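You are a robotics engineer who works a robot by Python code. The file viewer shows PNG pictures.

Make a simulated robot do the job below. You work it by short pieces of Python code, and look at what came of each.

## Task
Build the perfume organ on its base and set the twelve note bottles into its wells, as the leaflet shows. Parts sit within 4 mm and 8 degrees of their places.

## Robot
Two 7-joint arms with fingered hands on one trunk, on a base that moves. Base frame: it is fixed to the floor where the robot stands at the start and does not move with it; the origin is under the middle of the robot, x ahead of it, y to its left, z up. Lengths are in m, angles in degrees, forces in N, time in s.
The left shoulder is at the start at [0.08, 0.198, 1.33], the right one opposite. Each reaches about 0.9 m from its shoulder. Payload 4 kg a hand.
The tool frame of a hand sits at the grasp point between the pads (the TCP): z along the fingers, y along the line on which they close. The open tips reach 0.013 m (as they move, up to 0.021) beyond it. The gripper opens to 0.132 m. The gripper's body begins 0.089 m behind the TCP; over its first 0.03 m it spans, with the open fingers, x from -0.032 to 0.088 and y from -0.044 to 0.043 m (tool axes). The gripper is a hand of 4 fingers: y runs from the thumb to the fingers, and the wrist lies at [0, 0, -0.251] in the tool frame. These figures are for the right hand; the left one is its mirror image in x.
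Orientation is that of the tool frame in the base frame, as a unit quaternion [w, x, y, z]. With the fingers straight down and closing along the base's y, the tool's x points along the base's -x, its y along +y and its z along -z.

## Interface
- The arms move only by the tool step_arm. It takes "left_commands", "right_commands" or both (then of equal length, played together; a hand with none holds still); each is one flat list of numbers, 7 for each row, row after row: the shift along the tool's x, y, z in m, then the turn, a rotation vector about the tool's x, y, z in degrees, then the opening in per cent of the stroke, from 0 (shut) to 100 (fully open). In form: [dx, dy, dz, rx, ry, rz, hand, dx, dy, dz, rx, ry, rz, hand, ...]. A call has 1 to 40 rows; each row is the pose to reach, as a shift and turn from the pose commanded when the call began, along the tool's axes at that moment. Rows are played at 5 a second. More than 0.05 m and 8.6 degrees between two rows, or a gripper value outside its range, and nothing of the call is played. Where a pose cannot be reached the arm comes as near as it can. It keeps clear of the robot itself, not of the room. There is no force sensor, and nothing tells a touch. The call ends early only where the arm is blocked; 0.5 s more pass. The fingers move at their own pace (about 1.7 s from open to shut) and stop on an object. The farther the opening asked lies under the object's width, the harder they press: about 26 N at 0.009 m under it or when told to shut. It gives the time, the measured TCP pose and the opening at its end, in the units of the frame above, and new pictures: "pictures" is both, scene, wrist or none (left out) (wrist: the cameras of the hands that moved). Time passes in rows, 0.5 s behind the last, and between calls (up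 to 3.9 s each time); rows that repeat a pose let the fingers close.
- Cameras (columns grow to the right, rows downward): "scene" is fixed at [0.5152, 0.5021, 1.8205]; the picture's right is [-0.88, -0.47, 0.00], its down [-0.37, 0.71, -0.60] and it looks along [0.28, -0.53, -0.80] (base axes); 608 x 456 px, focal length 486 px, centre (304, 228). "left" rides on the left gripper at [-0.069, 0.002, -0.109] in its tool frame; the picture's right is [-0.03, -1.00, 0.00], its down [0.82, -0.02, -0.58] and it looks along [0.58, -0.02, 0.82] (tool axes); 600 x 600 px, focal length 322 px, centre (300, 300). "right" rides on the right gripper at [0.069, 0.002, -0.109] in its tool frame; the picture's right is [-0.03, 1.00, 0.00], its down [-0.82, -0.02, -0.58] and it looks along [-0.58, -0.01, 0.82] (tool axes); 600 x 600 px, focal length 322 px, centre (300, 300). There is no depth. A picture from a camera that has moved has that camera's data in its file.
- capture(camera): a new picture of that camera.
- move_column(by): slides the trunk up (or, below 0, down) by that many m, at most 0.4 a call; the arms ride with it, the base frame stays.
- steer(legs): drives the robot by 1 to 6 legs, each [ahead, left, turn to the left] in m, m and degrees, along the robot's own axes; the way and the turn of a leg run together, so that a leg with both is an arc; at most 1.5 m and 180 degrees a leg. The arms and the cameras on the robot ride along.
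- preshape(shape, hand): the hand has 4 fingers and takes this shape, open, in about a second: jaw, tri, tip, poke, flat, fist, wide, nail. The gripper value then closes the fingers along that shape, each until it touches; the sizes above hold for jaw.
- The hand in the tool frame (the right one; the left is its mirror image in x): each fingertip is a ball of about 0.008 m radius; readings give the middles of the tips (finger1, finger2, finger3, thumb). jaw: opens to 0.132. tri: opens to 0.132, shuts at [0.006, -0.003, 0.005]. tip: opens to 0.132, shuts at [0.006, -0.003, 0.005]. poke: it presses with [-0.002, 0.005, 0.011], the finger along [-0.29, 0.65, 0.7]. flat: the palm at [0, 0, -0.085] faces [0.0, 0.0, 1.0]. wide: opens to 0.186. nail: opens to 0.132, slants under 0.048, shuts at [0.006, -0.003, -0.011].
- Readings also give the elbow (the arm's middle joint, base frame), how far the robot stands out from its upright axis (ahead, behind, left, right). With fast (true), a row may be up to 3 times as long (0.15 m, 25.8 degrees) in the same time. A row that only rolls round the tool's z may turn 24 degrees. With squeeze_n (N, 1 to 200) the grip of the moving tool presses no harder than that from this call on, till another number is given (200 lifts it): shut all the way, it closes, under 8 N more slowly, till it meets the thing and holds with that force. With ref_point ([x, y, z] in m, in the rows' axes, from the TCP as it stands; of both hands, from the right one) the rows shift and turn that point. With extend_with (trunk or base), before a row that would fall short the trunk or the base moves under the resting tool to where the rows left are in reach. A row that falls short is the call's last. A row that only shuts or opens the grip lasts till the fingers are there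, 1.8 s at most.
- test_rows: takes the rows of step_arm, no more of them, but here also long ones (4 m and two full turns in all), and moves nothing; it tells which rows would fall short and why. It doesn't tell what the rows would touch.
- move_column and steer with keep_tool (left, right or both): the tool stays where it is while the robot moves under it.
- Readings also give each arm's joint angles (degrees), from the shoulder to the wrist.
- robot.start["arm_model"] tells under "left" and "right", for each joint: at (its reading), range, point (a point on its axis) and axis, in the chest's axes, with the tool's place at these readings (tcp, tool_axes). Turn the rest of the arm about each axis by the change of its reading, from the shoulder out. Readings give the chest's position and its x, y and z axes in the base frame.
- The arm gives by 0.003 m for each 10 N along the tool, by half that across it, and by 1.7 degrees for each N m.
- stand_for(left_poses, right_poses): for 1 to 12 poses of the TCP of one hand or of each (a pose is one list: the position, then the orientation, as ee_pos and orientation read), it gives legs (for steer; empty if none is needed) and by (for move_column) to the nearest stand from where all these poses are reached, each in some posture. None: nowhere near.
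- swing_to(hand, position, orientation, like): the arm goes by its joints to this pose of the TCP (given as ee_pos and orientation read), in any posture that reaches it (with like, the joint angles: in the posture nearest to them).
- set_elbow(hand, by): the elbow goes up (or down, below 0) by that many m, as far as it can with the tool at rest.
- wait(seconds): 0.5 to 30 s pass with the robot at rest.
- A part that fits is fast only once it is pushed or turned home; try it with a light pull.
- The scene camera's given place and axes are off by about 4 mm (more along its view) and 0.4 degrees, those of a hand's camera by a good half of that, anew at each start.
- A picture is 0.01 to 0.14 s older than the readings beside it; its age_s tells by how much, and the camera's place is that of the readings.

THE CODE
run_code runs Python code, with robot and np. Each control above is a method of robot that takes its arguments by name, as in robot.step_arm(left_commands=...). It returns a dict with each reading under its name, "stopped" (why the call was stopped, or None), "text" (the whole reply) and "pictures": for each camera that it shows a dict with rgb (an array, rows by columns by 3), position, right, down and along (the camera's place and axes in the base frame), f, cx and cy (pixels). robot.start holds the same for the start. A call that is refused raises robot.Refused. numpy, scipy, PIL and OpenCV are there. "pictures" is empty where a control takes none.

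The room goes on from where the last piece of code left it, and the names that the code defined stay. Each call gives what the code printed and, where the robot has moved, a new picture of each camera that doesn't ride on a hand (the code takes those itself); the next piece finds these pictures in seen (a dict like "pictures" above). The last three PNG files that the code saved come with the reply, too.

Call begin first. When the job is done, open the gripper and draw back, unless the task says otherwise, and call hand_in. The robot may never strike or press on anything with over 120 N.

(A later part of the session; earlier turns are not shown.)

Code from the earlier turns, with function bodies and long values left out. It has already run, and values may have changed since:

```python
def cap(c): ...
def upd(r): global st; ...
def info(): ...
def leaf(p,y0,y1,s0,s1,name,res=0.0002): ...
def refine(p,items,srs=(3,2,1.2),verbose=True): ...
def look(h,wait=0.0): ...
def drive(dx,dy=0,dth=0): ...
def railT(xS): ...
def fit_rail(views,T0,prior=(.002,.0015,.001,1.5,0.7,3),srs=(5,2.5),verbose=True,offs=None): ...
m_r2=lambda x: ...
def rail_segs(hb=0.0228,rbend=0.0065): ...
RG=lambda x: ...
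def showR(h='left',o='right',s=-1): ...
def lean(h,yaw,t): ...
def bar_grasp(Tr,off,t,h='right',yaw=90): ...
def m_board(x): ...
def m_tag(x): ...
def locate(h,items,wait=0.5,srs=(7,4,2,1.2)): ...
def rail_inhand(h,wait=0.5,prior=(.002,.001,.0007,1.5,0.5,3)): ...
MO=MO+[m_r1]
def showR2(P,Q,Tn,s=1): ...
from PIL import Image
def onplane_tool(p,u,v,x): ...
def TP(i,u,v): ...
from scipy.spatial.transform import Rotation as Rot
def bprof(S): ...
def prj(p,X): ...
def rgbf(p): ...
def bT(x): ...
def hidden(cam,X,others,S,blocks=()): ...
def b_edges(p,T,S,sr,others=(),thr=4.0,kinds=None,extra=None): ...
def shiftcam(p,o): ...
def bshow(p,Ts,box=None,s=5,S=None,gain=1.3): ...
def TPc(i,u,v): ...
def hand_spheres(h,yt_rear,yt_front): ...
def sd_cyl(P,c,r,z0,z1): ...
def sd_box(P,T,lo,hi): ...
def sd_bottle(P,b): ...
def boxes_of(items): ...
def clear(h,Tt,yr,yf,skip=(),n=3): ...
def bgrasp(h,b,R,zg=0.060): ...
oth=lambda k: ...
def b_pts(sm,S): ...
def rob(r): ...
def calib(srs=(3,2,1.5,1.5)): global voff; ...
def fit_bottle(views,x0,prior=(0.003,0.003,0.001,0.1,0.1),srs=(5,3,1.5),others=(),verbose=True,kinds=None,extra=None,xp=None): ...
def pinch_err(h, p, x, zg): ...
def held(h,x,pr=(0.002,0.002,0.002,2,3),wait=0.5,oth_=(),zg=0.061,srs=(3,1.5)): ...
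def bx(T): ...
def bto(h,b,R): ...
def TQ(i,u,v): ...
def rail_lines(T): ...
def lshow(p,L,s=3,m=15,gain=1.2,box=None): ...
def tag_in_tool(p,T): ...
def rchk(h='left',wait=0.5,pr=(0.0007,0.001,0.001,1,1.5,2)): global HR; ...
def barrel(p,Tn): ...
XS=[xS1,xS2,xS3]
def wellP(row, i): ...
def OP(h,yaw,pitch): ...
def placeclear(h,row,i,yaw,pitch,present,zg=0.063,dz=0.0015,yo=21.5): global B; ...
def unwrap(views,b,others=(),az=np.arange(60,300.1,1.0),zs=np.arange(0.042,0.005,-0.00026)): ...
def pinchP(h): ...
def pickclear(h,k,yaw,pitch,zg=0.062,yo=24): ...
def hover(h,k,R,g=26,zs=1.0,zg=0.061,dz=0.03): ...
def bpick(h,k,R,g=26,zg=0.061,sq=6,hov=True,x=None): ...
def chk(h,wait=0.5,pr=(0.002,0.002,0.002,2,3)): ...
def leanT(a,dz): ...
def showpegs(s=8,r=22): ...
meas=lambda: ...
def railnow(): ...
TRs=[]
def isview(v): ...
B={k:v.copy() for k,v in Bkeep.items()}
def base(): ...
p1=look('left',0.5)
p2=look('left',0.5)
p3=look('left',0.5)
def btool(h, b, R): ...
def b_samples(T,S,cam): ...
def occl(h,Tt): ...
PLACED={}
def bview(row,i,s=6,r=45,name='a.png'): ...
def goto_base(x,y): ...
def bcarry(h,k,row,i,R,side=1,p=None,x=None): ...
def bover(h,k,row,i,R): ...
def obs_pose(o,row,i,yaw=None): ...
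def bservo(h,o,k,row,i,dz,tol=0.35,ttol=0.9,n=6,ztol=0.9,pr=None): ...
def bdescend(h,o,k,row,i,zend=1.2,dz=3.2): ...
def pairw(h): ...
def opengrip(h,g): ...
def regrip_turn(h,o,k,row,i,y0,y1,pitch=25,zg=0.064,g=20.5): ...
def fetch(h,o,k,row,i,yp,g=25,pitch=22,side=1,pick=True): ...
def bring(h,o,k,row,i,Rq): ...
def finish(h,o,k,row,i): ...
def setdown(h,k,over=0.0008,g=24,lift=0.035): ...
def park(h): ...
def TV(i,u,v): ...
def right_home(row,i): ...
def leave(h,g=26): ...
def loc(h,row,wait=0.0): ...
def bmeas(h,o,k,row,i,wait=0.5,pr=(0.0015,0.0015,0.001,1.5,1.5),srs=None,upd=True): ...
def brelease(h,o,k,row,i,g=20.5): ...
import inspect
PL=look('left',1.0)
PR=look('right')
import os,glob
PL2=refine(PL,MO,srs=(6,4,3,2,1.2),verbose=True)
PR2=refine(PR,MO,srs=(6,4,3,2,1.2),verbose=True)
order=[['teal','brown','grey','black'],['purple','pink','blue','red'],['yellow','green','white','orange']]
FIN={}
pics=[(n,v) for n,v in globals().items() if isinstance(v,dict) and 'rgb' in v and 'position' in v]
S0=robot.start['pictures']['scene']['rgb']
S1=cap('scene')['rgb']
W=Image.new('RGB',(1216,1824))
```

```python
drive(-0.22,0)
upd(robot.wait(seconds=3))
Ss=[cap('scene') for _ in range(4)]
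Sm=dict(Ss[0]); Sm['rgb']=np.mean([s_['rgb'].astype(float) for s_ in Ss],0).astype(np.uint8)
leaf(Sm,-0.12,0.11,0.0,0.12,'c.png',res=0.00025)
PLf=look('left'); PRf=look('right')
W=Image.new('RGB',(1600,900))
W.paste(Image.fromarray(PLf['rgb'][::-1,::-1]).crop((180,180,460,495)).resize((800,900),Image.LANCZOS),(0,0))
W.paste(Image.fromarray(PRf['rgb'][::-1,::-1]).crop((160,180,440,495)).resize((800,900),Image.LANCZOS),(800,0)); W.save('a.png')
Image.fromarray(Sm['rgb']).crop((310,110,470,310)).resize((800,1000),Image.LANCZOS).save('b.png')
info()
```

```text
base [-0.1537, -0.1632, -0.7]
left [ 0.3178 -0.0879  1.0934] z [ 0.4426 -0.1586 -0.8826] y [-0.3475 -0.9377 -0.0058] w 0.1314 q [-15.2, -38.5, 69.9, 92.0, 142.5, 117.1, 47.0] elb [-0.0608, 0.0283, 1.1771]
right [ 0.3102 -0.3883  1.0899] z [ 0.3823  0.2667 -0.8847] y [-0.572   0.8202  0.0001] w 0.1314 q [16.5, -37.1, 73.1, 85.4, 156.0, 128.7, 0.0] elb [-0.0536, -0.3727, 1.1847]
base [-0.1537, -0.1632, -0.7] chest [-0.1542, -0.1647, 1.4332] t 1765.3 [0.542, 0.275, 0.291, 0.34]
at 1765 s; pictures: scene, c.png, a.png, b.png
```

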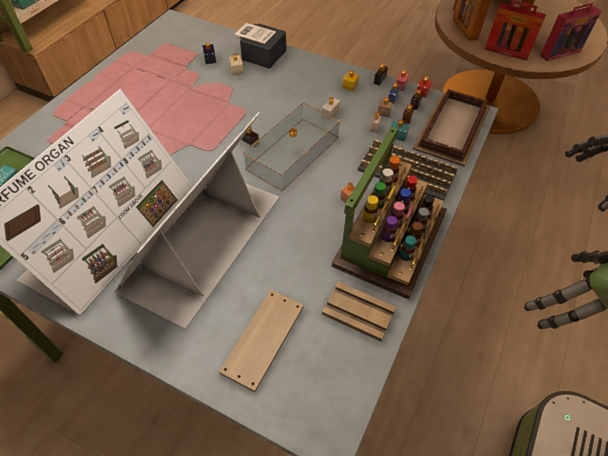

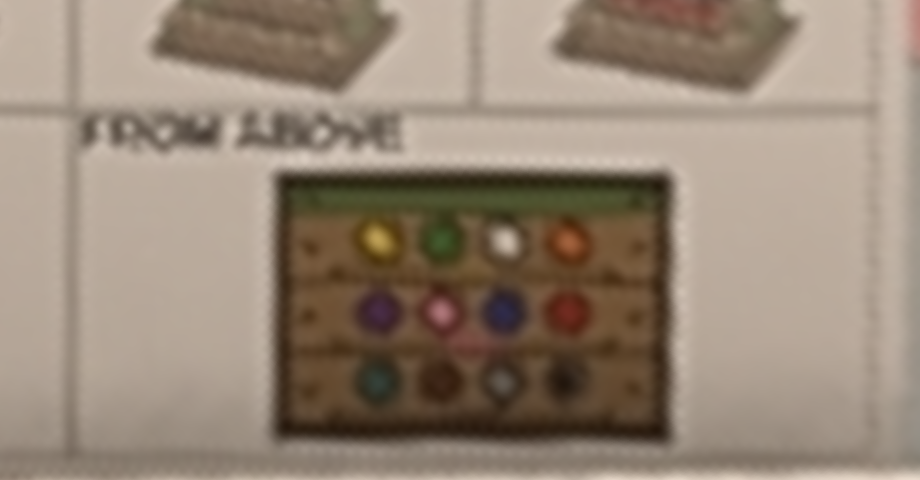

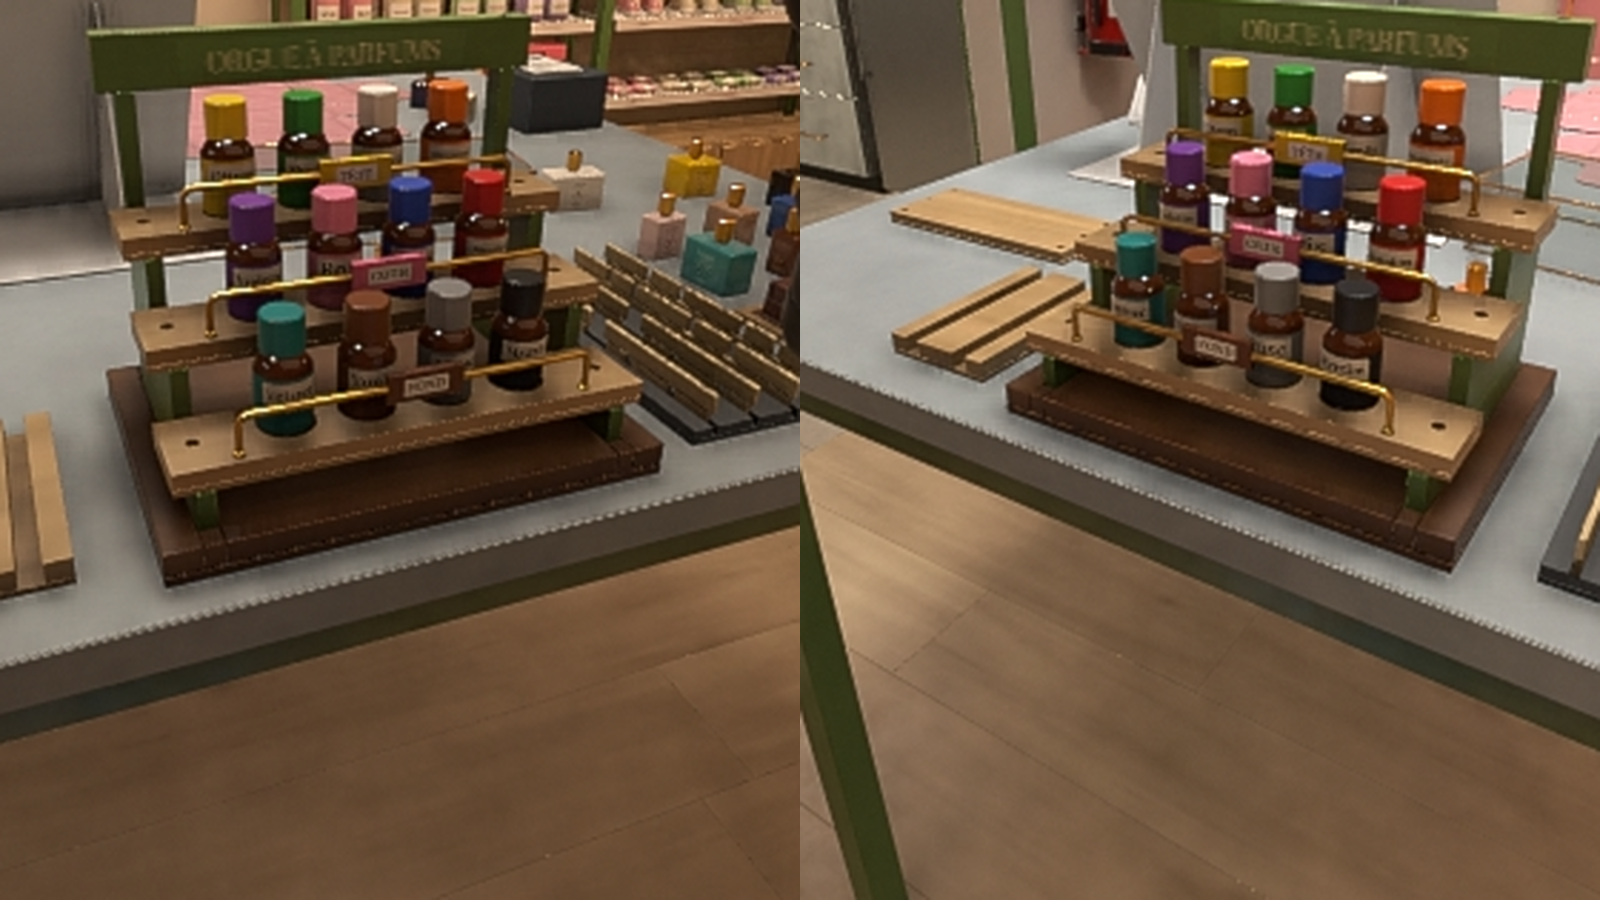

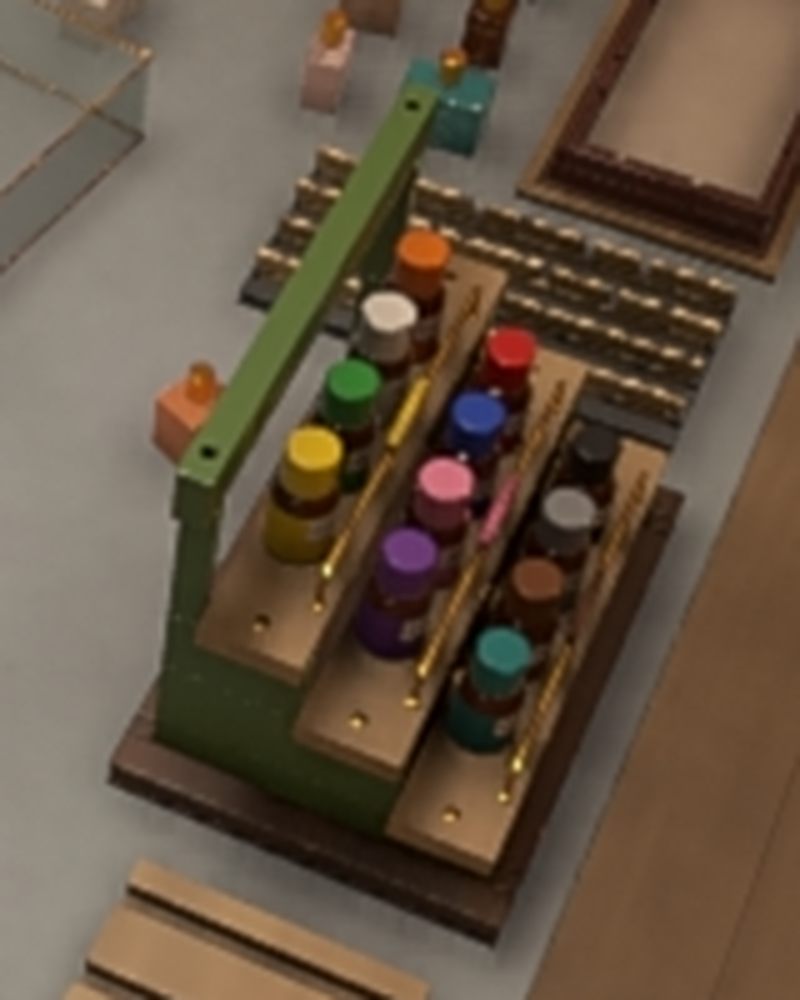

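Request:
hand_in()

```text
Handed in.
```

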